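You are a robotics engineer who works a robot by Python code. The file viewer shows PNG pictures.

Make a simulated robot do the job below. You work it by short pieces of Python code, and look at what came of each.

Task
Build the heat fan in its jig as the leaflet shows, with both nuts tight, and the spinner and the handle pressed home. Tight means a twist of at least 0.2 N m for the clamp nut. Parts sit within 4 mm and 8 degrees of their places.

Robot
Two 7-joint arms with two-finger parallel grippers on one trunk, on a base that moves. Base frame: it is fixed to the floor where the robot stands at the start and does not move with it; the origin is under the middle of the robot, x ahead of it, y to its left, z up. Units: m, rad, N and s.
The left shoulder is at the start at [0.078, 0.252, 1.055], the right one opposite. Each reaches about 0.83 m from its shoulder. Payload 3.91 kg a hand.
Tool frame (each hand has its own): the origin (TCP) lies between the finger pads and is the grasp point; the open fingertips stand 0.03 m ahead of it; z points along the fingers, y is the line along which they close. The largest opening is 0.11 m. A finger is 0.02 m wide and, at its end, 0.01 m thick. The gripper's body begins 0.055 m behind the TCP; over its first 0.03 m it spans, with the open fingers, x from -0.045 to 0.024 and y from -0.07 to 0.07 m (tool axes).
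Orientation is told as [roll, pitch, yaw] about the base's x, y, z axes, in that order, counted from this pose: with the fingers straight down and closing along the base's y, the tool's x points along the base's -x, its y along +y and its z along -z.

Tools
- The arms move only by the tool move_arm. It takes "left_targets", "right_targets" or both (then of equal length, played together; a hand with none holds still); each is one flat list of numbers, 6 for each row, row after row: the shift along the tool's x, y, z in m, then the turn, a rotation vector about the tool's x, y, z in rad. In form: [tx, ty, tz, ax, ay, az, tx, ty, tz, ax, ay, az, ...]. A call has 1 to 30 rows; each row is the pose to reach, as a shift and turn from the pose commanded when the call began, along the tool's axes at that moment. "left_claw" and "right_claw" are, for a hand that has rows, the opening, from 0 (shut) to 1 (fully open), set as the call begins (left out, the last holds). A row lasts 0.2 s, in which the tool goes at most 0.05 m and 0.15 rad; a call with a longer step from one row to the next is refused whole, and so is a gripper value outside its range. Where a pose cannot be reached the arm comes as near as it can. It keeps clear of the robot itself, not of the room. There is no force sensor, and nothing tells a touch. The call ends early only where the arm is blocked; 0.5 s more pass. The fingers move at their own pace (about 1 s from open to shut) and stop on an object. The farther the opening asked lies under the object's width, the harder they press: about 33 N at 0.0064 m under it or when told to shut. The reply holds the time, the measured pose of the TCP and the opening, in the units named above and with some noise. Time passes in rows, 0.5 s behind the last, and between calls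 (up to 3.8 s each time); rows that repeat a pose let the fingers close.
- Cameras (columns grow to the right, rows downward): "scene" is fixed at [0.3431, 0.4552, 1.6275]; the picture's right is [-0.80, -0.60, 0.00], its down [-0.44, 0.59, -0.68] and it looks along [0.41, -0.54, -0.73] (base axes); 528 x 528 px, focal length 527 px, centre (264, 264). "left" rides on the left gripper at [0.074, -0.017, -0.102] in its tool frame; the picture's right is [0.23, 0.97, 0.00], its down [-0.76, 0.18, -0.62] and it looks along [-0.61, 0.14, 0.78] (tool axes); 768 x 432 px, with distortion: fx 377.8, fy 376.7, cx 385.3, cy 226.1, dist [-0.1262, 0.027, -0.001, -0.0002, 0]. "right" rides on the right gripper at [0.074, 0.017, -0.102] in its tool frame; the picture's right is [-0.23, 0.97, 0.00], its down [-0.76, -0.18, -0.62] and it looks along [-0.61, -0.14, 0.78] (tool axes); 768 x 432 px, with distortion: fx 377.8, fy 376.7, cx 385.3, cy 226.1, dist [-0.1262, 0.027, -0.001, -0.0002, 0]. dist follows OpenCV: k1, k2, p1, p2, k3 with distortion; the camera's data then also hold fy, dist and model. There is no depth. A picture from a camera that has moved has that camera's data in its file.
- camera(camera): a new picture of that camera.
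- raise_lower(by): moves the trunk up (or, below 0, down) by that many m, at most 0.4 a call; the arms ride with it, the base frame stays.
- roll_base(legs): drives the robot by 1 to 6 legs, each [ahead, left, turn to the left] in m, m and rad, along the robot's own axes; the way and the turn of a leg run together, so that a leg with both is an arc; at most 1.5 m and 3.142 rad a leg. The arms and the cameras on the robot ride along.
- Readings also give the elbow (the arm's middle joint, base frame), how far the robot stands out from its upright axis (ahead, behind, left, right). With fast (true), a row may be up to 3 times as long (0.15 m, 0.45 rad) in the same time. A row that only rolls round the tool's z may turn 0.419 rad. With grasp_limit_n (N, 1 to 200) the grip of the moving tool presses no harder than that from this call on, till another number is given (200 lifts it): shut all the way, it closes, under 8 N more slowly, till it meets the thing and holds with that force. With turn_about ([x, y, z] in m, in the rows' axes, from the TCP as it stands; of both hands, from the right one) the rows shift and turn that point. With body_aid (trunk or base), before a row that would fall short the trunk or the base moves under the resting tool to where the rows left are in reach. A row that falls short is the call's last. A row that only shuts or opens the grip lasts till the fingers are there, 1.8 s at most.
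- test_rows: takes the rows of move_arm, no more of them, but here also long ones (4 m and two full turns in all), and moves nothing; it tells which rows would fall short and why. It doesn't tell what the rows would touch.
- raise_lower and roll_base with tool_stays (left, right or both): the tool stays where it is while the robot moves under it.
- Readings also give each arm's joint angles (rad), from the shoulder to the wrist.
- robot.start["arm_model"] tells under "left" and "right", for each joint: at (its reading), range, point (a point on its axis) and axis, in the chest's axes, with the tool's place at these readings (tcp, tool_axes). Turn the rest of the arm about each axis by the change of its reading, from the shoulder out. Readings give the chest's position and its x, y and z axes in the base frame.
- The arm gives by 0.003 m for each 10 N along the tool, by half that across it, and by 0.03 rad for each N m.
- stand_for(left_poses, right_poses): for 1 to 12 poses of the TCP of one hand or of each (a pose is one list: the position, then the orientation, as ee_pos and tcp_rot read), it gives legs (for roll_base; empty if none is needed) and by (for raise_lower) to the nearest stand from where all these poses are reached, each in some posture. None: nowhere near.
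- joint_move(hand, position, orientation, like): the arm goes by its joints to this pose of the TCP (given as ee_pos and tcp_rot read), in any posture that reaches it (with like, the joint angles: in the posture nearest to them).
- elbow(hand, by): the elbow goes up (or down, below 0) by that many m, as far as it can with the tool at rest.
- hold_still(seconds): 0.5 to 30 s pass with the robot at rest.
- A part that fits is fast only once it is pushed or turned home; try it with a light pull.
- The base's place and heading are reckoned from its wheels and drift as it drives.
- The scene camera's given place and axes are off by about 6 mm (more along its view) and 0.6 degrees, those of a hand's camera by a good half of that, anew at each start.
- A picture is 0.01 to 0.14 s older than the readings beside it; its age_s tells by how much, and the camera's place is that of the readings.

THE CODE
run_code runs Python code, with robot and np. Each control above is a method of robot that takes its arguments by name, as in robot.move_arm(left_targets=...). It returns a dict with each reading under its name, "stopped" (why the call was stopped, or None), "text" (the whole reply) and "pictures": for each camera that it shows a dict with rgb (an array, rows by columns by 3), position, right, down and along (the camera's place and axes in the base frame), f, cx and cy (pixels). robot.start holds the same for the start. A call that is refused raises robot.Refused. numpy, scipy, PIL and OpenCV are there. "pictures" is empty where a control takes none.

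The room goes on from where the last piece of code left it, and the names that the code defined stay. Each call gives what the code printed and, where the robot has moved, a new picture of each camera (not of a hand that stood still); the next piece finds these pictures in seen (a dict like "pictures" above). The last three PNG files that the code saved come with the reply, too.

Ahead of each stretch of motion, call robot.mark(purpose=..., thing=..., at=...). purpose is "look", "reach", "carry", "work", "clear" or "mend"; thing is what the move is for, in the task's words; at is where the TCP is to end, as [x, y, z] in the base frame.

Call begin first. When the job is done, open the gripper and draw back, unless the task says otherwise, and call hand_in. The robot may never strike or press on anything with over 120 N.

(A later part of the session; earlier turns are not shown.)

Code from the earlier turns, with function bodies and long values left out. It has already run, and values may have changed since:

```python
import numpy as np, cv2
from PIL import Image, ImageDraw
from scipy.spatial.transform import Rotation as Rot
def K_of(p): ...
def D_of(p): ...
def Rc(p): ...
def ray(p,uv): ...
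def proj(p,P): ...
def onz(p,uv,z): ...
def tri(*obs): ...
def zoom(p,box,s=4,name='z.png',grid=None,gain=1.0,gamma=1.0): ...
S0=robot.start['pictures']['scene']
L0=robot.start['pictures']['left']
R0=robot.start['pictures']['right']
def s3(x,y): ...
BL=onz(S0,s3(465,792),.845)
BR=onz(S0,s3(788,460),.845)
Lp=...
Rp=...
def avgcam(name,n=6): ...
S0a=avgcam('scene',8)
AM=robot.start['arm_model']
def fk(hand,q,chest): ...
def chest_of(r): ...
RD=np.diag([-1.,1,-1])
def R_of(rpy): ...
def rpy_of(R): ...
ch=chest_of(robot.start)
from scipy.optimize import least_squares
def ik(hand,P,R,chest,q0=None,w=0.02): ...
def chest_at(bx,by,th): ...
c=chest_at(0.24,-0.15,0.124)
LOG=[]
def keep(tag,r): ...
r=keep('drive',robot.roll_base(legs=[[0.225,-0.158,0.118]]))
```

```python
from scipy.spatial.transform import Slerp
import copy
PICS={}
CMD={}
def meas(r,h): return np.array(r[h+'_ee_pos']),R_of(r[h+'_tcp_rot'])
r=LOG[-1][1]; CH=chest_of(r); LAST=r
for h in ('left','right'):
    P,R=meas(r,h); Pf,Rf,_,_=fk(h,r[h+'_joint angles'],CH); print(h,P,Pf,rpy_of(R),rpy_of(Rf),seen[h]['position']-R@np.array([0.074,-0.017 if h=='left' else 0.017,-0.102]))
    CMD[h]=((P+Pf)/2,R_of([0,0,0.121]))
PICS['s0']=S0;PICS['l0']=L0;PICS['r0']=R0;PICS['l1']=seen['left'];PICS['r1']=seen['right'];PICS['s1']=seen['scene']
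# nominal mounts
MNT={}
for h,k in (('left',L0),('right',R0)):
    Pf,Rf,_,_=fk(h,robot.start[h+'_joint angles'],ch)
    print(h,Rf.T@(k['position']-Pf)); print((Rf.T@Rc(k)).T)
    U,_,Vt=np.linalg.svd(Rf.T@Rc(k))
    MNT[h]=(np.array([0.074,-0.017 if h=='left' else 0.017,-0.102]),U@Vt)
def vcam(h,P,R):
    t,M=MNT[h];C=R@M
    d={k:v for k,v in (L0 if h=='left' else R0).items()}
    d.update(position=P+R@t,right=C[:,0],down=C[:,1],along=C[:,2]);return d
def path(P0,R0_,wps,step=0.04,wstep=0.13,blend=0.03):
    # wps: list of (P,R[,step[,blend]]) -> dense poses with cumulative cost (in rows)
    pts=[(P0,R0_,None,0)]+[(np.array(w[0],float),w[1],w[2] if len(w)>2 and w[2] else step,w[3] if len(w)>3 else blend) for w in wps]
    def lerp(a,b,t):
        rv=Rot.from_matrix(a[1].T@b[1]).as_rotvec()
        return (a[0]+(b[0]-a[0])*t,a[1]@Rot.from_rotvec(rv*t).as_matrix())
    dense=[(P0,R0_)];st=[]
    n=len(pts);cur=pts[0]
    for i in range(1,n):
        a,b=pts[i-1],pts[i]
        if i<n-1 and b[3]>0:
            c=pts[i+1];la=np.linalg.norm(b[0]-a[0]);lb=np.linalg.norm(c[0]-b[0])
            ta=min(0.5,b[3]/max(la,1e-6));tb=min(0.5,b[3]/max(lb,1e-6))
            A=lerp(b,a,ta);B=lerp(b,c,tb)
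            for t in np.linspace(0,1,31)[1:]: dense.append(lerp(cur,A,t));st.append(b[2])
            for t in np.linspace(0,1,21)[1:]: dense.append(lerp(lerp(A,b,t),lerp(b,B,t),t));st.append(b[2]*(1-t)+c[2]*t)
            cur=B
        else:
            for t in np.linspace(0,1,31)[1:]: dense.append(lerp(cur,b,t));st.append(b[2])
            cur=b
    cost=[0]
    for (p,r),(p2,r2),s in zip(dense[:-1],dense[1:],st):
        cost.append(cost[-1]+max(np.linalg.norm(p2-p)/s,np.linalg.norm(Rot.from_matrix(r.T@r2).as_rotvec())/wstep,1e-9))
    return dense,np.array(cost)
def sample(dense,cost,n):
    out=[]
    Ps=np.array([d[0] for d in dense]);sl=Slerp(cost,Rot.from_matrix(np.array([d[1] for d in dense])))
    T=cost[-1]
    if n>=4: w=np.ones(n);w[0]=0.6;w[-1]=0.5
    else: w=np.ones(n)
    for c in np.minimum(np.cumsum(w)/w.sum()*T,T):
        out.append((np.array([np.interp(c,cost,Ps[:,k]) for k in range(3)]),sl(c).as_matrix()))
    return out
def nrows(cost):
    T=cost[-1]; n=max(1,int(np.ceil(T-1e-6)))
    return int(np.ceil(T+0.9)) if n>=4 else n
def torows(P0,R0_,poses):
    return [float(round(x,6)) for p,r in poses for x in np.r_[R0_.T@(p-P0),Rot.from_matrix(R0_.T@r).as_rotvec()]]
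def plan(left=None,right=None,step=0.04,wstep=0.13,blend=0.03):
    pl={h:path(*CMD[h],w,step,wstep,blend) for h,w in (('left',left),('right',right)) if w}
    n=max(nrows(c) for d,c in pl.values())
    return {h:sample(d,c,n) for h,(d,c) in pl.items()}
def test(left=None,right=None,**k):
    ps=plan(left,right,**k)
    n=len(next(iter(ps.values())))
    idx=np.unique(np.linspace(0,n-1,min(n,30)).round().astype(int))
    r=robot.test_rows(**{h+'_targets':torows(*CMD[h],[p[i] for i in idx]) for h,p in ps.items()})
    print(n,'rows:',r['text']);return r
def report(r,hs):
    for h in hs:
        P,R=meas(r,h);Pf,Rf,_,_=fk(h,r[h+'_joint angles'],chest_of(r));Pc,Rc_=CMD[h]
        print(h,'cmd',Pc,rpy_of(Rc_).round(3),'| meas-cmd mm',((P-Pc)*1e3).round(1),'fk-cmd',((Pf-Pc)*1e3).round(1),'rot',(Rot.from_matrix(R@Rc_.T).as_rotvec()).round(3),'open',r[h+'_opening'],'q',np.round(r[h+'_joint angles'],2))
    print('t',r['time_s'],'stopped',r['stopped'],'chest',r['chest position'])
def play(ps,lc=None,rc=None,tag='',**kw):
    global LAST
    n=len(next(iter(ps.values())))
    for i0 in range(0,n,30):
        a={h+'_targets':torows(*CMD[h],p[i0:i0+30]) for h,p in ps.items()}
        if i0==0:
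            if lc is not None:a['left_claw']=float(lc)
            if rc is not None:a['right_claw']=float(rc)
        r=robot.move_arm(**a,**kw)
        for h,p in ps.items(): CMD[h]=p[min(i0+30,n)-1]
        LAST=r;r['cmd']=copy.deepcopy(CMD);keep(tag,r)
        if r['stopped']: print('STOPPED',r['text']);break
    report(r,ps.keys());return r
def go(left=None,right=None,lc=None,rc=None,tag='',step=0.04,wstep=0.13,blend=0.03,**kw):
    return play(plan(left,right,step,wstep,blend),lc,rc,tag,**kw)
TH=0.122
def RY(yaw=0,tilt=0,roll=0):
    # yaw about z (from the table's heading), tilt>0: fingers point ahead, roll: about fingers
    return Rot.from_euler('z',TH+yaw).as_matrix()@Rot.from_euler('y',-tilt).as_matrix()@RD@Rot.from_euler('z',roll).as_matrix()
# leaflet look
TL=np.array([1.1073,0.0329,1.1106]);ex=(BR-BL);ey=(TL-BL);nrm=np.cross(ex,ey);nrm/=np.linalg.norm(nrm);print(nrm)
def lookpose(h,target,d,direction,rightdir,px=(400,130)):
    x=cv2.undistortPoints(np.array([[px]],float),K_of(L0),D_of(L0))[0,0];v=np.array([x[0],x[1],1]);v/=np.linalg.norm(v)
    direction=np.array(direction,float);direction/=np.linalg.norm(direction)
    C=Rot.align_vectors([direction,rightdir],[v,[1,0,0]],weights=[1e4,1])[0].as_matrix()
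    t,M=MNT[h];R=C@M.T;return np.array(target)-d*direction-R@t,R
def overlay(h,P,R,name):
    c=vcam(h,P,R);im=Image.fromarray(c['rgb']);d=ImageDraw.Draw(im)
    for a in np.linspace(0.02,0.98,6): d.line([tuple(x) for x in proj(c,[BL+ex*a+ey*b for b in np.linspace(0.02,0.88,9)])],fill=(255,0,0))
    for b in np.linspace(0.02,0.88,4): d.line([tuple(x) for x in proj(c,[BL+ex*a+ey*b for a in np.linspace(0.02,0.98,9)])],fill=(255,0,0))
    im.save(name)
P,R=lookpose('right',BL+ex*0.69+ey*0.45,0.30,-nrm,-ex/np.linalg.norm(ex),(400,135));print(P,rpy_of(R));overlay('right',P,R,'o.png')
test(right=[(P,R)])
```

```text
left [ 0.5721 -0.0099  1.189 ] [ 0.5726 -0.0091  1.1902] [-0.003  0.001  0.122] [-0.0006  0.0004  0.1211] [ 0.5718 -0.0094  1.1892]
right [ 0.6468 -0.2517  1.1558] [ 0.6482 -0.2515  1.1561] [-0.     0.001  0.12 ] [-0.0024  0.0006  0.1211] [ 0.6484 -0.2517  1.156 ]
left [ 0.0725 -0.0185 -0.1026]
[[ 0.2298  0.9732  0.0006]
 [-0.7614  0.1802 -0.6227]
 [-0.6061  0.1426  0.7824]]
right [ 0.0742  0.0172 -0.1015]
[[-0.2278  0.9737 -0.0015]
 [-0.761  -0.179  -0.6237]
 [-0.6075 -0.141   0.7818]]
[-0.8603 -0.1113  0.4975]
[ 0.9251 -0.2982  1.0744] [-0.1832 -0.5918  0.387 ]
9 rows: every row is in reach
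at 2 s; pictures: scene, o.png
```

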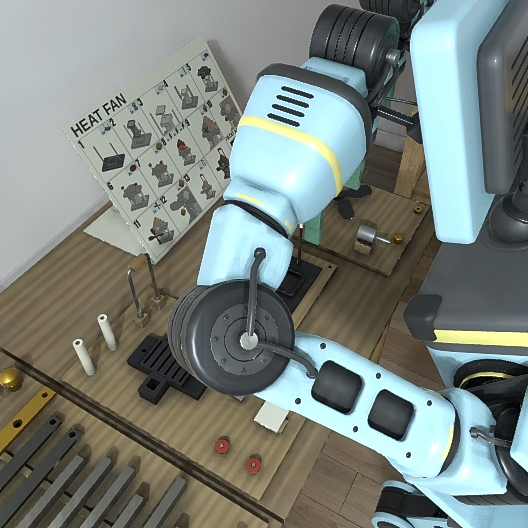

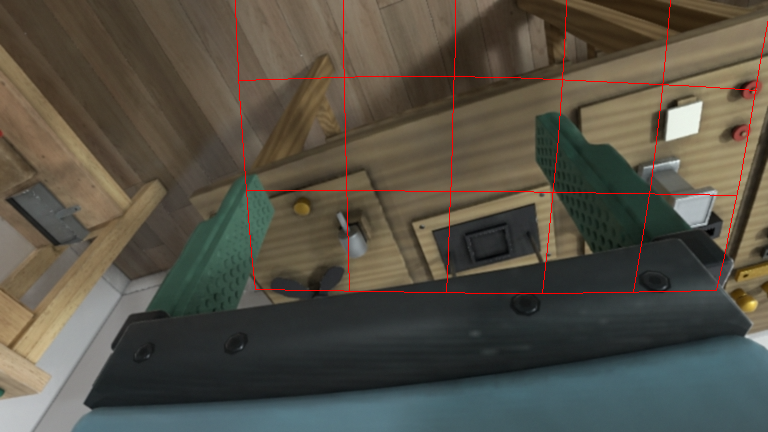

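```python
PA,RA=lookpose('right',BL+ex*0.66+ey*0.30,0.275,-nrm+np.array([0,0,-0.12]),-ex/np.linalg.norm(ex),(400,128));print(PA,rpy_of(RA))
robot.mark(purpose='look',thing='leaflet',at=PA.tolist())
r=go(right=[(PA,RA)],tag='leafA')
print(r['pictures'].keys())
PICS['r2']=r['pictures']['right']
Image.fromarray(PICS['r2']['rgb'][:300,100:768][::-1,::-1]).resize((668*3,900),Image.LANCZOS).save('z.png')
```

```text
[ 0.9331 -0.284   1.0352] [-0.1603 -0.5141  0.3754]
right cmd [ 0.9331 -0.284   1.0352] [-0.16  -0.514  0.375] | meas-cmd mm [-1.  -0.5  0.1] fk-cmd [ 0.3 -0.7  0.5] rot [-0.006  0.001 -0.004] open 0.1101 q [ 2.38  0.61 -1.51  1.41 -1.82  1.45 -2.56]
t 4.6 stopped None chest [0.2915, -0.1324, 1.0661]
dict_keys([])
Traceback (most recent call last):
  File "code9", line 6, in <module>
    PICS['r2']=r['pictures']['right']
               ~~~~~~~~~~~~~^^^^^^^^^
KeyError: 'right'
at 5 s; pictures: scene, right
```

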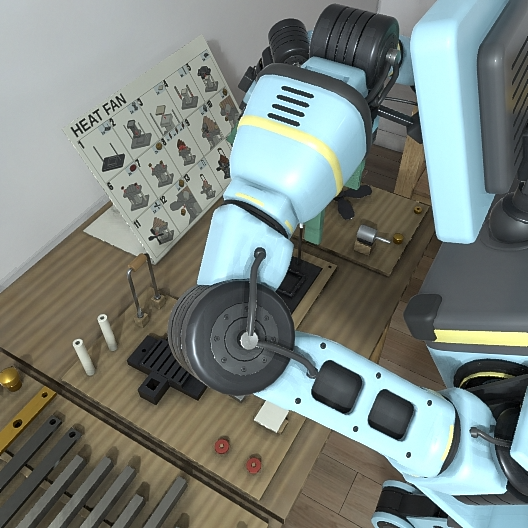

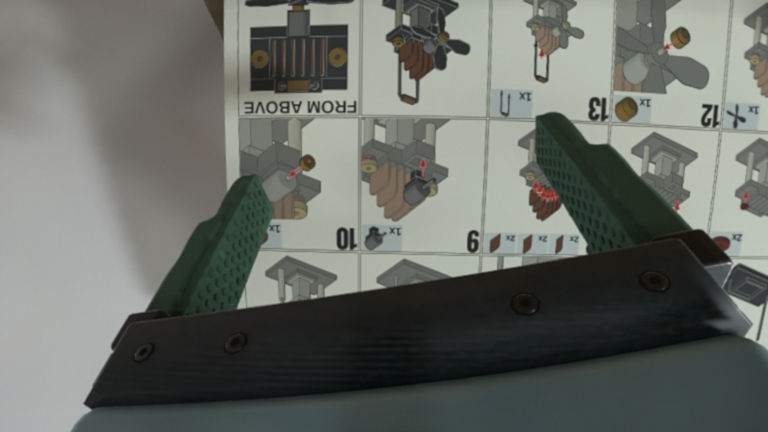

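```python
def snap(h,key):
    p=robot.camera(camera=h)['pictures'][h]; p=dict(p); p['hand']=h
    if h!='scene': p['cmd']=copy.deepcopy(CMD[h]); p['reply']=LAST
    PICS[key]=p; return p
p=snap('right','r2')
def flip(p,box,s,name,gamma=0.8,gain=1.25):
    zoom(p,box,s,None,gamma=gamma,gain=gain).rotate(180).save(name)
flip(p,(230,0,500,260),5,'z.png');flip(p,(480,0,768,260),5,'z2.png')
```

```text
at 5 s; pictures: z.png, z2.png
```

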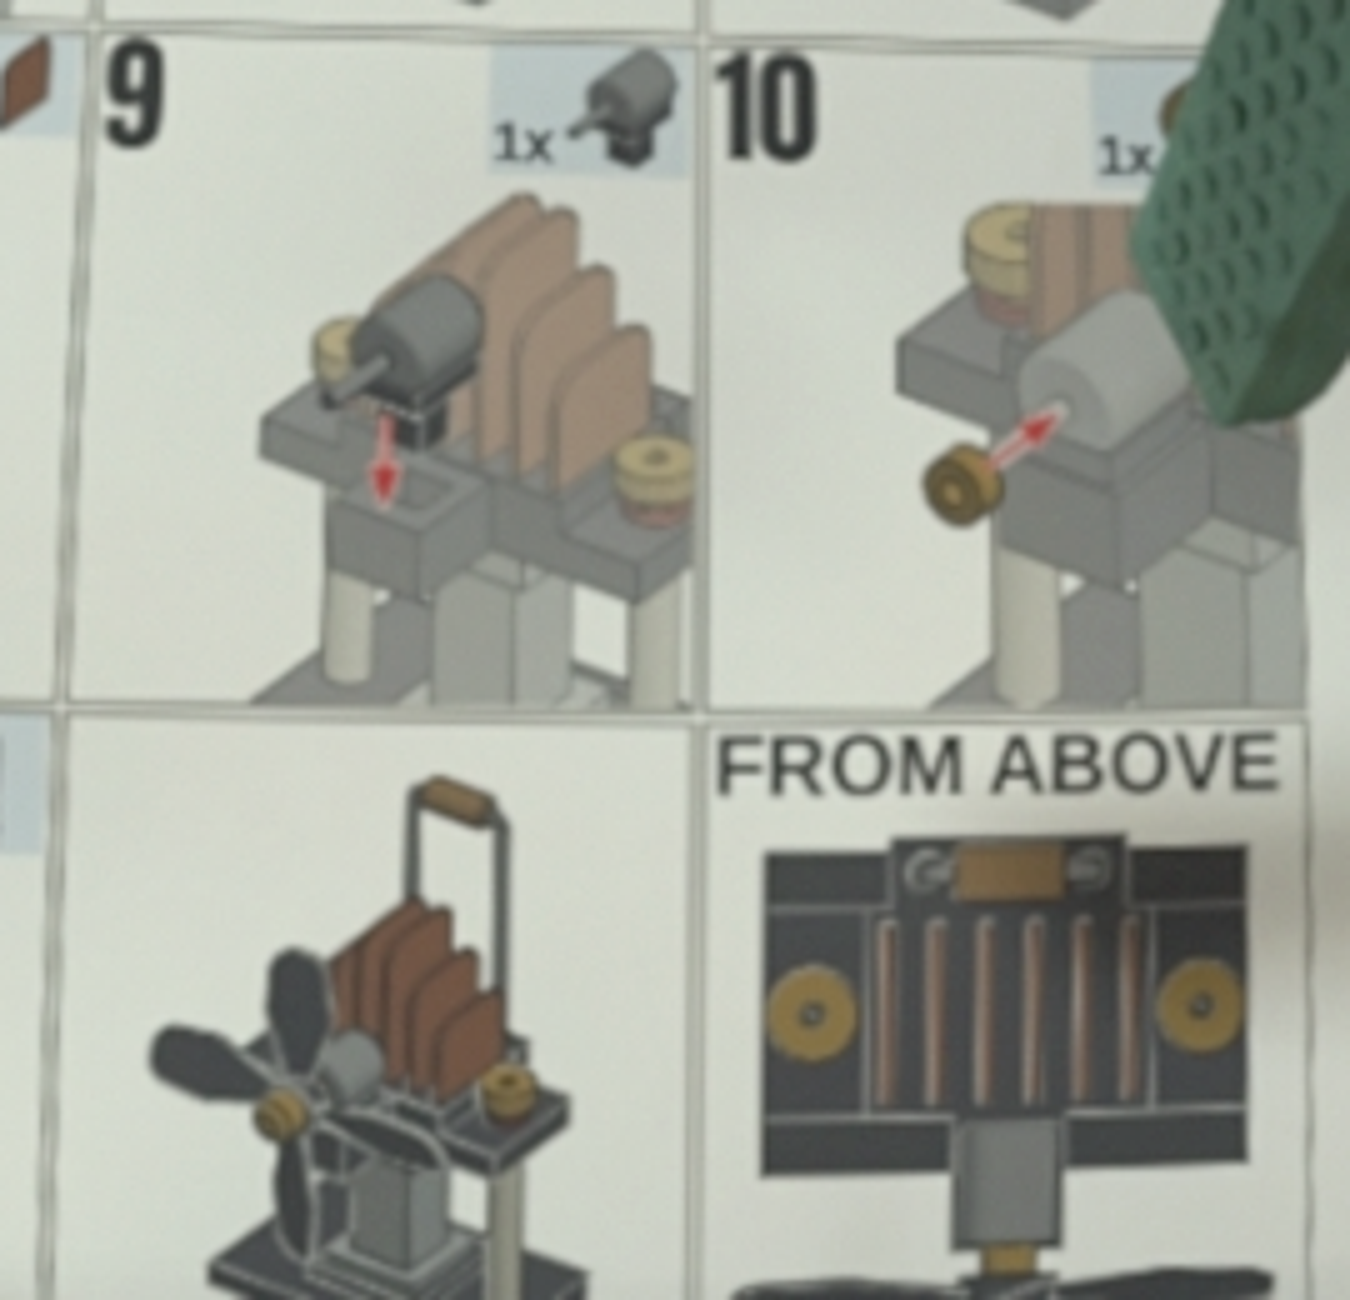

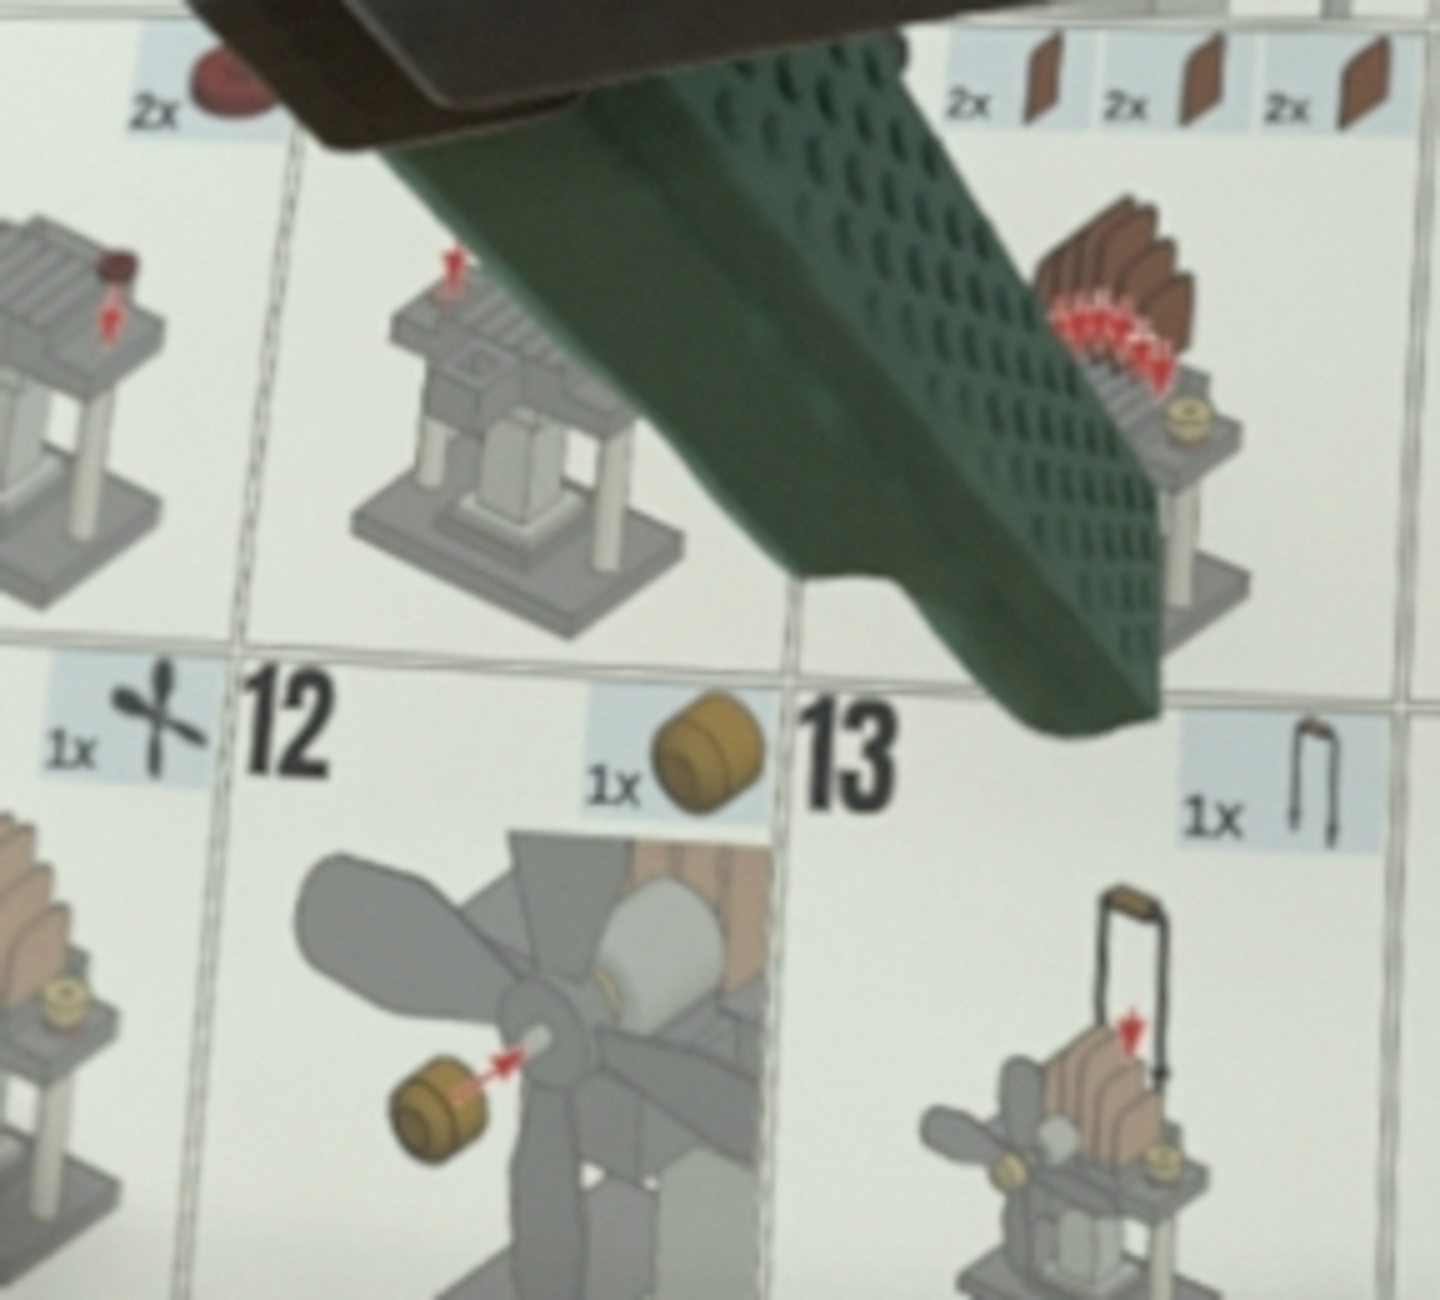

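```python
PB,RB=lookpose('right',BL+ex*0.52+ey*0.70,0.275,-nrm+np.array([0,0,0.02]),-ex/np.linalg.norm(ex),(390,72));print(PB,rpy_of(RB))
print('tip clearance',(PB+RB[:,2]*0.03-BL)@nrm, 'body',(PB+RB@[-0.045,0,-0.055]-BL)@nrm)
print('left wrist dist',np.linalg.norm(PB-RB[:,2]*0.19-np.array([0.572,-0.01,1.38])))
robot.mark(purpose='look',thing='leaflet',at=PB.tolist())
r=go(right=[(PB,RB)],tag='leafB')
p=snap('right','r3')
flip(p,(60,0,420,200),4,'z.png');flip(p,(400,0,760,200),4,'z2.png')
```

```text
[ 0.9771 -0.2135  1.1456] [-0.2347 -0.7614  0.4442]
tip clearance 0.12786779282299043 body 0.19857929508194466
left wrist dist 0.36226967751141087
right cmd [ 0.9771 -0.2135  1.1456] [-0.235 -0.761  0.444] | meas-cmd mm [ 1.1 -0.5  0.4] fk-cmd [ 1.  -1.4  1.1] rot [-0.002 -0.     0.   ] open 0.1101 q [ 2.49  0.38 -1.46  1.12 -1.92  1.35 -2.61]
t 6.3 stopped None chest [0.2916, -0.1323, 1.0661]
at 6 s; pictures: scene, right, z.png, z2.png
```

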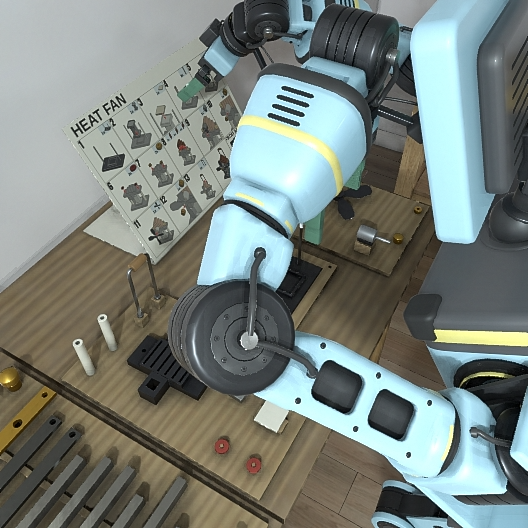

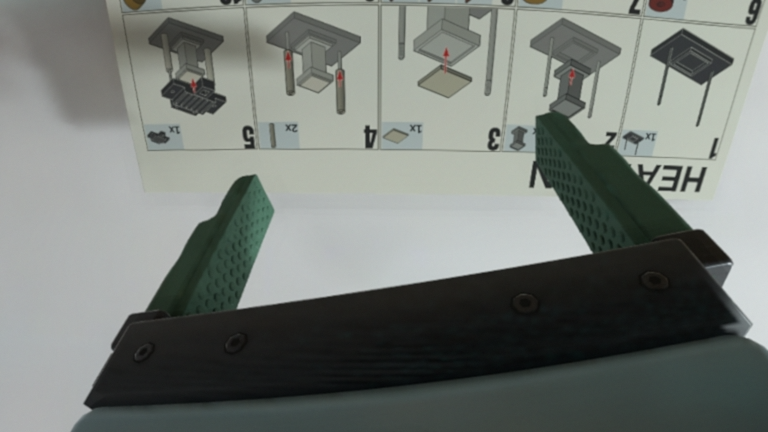

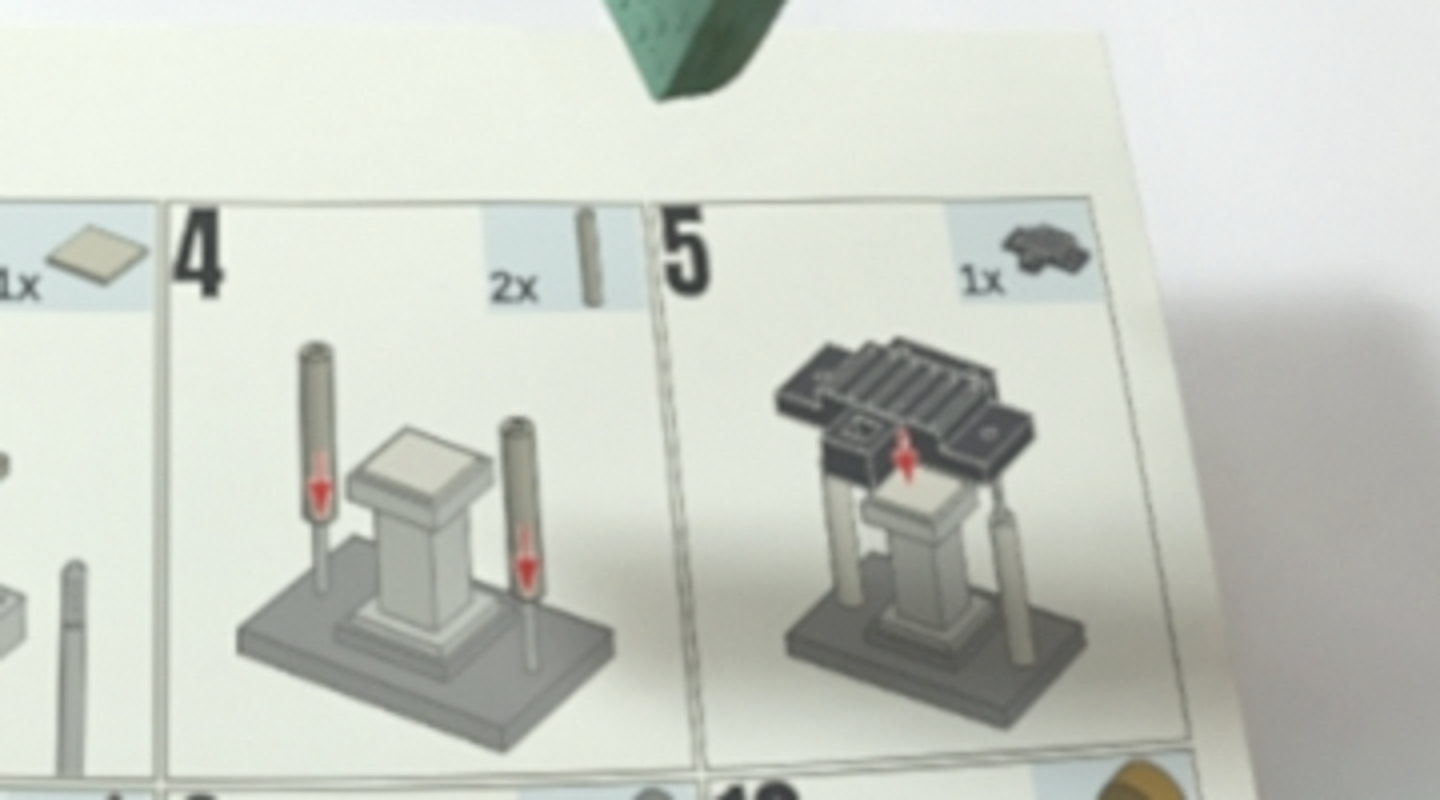

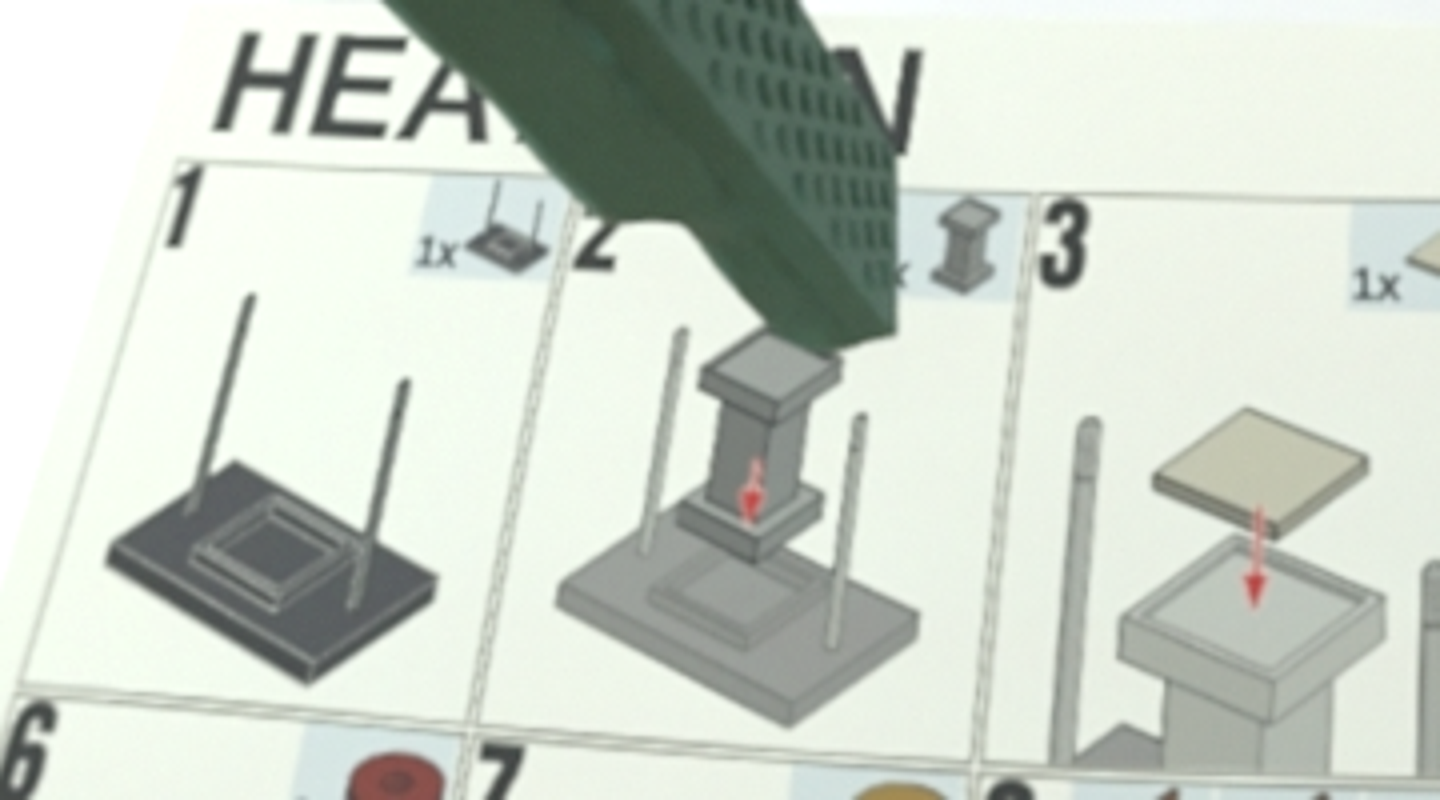

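```python
zoom(PICS['l1'],(200,20,420,180),7,'z.png',grid=20,gamma=0.75)
zoom(PICS['l1'],(395,30,620,260),6,'z2.png',grid=20,gamma=0.8)
zoom(PICS['r1'],(450,0,730,150),6,'z3.png',grid=20,gamma=0.7)
```

```text
at 6 s; pictures: z.png, z2.png, z3.png
```

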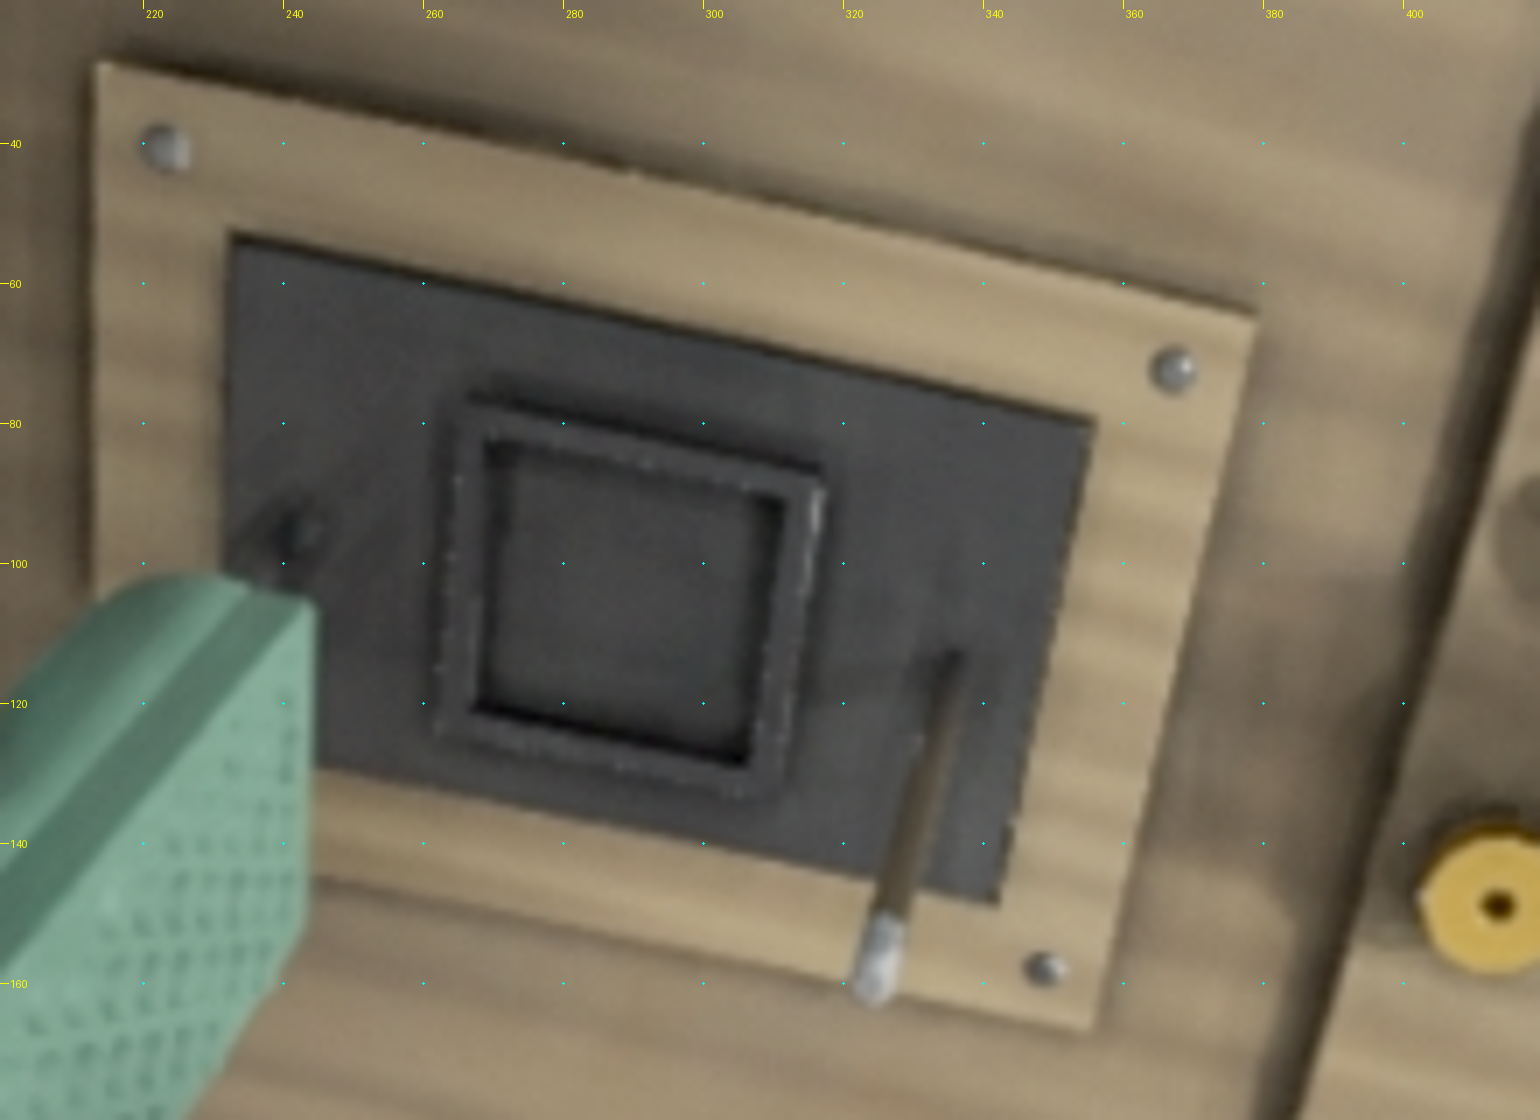

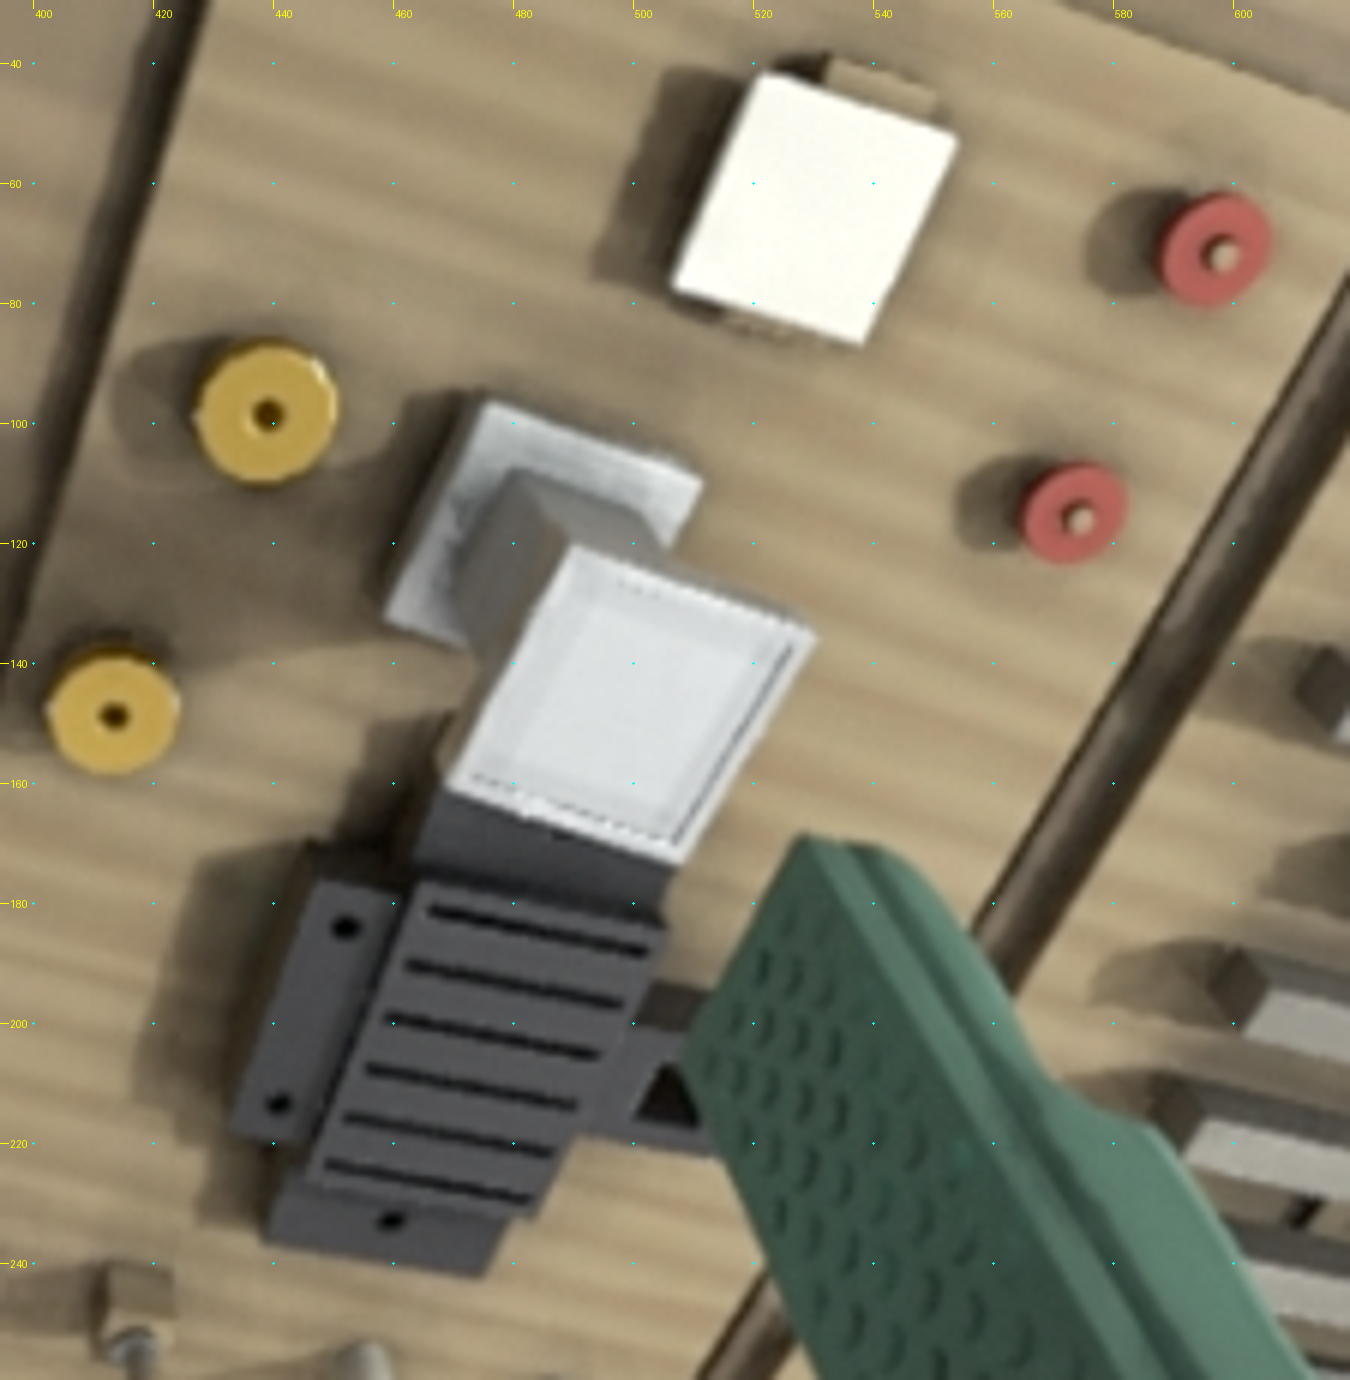

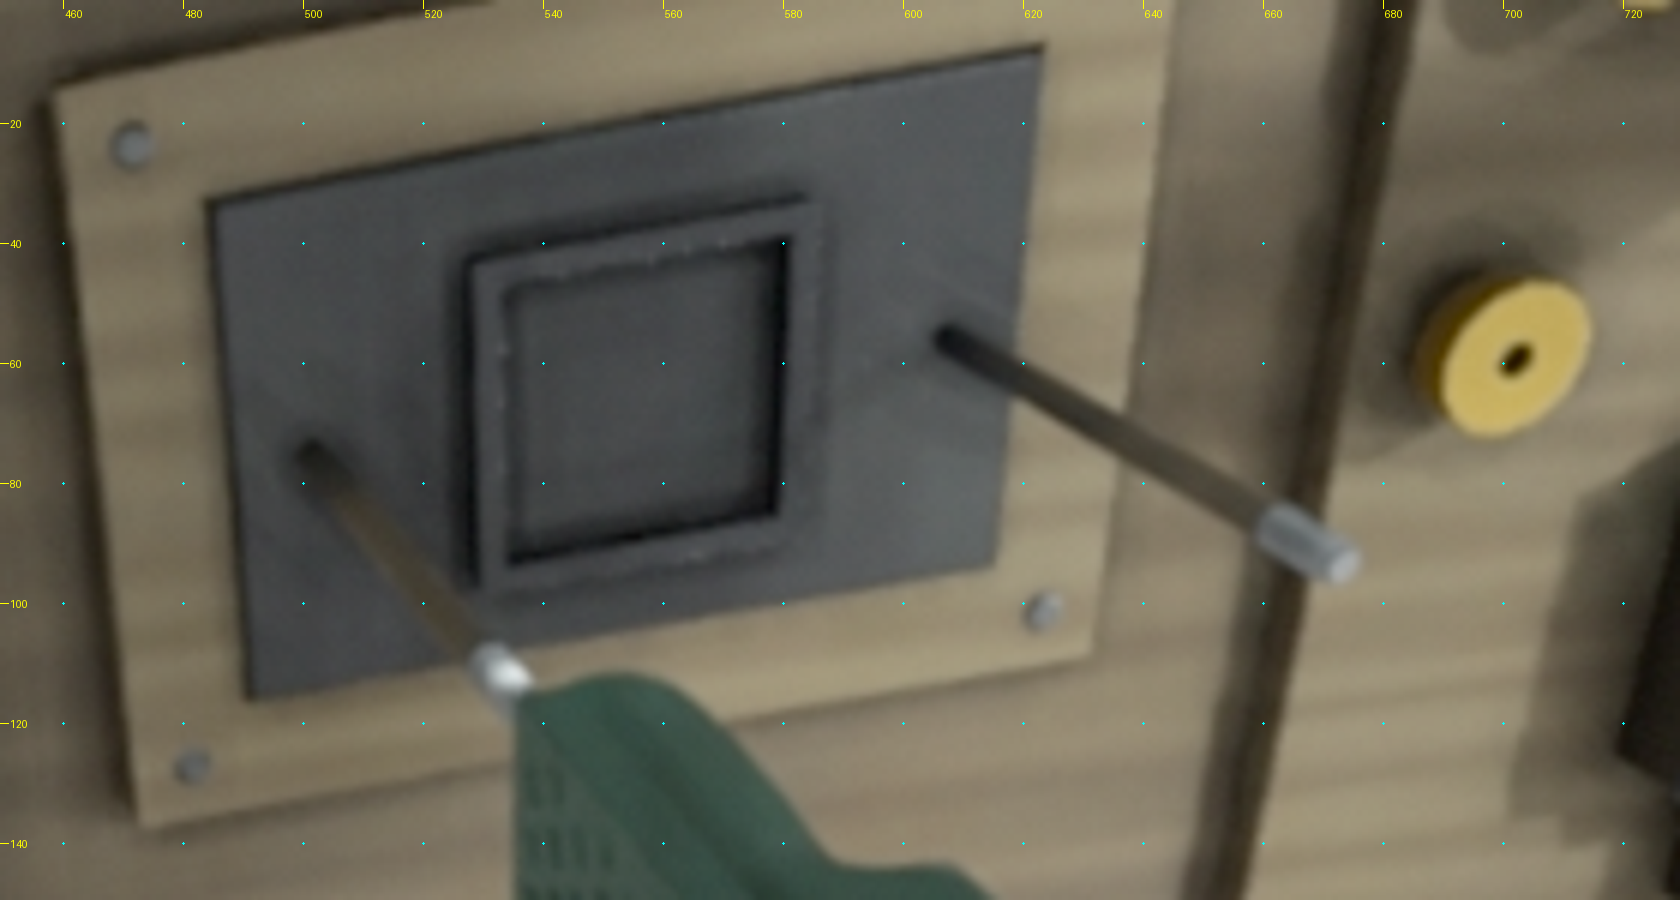

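```python
OBS={}
def add(key,x0,y0,s,**pts):
    OBS.setdefault(key,{})
    for n,(X,Y) in pts.items(): OBS[key][n]=np.array([x0+X/s-0.5,y0+Y/s-0.5])
add('l1',200,20,7,s_nr=(167,147),s_nl=(1174,369),s_fl=(1046,969),o_nr=(97,62),o_nl=(1258,316),o_fl=(1095,1031),i_nr=(228,230),i_nl=(1098,415),i_fl=(1000,906),rodL=(873,987))
add('r1',450,0,6,s_nr=(133,145),s_fr=(192,766),s_fl=(1044,611),o_nr=(52,90),o_fr=(140,828),o_fl=(1092,655),i_nr=(204,200),i_nl=(1046,42),i_fl=(996,565),i_fr=(245,702),rodL=(1343,564),nut1=(1516,358))
add('l1',395,30,6,nut2=(268,414),nut1=(114,716),m_nr=(762,70),m_nl=(959,138),m_fl=(863,346),m_fr=(671,288),w2=(1223,256),w1=(1080,518),
    c_nr=(572,543),c_nl=(819,633),c_fl=(681,866),c_fr=(446,786),hh_n=(346,927),hh_f=(279,1104),hr_f=(391,1220))
for n in OBS['l1']:
    if n in OBS['r1']: print(n,tri((PICS['l1'],OBS['l1'][n]),(PICS['r1'],OBS['r1'][n])))
zoom(S0a,(120,300,300,480),8,'z.png',grid=20,gamma=0.8)
zoom(S0a,(220,205,350,340),9,'z2.png',grid=20,gamma=0.7)
zoom(L0,(300,140,480,280),7,'z3.png',grid=20,gamma=0.9)
```

```text
s_nr (array([ 0.6419, -0.1693,  0.8653]), [0.0036, 0.0036])
s_fl (array([0.7323, 0.0009, 0.8678]), [0.003, 0.003])
o_nr (array([ 0.6329, -0.1819,  0.8639]), [0.0035, 0.0035])
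o_fl (array([0.7418, 0.0131, 0.8672]), [0.003, 0.003])
i_nr (array([ 0.6511, -0.1579,  0.8666]), [0.0035, 0.0035])
i_nl (array([ 0.635 , -0.0203,  0.866 ]), [0.0034, 0.0034])
i_fl (array([ 0.7231, -0.0104,  0.8676]), [0.0029, 0.0029])
rodL (array([ 0.6814, -0.0295,  0.9809]), [0.0027, 0.0027])
nut1 (array([0.6863, 0.0691, 0.881 ]), [0.0027, 0.0027])
at 6 s; pictures: z.png, z2.png, z3.png
```

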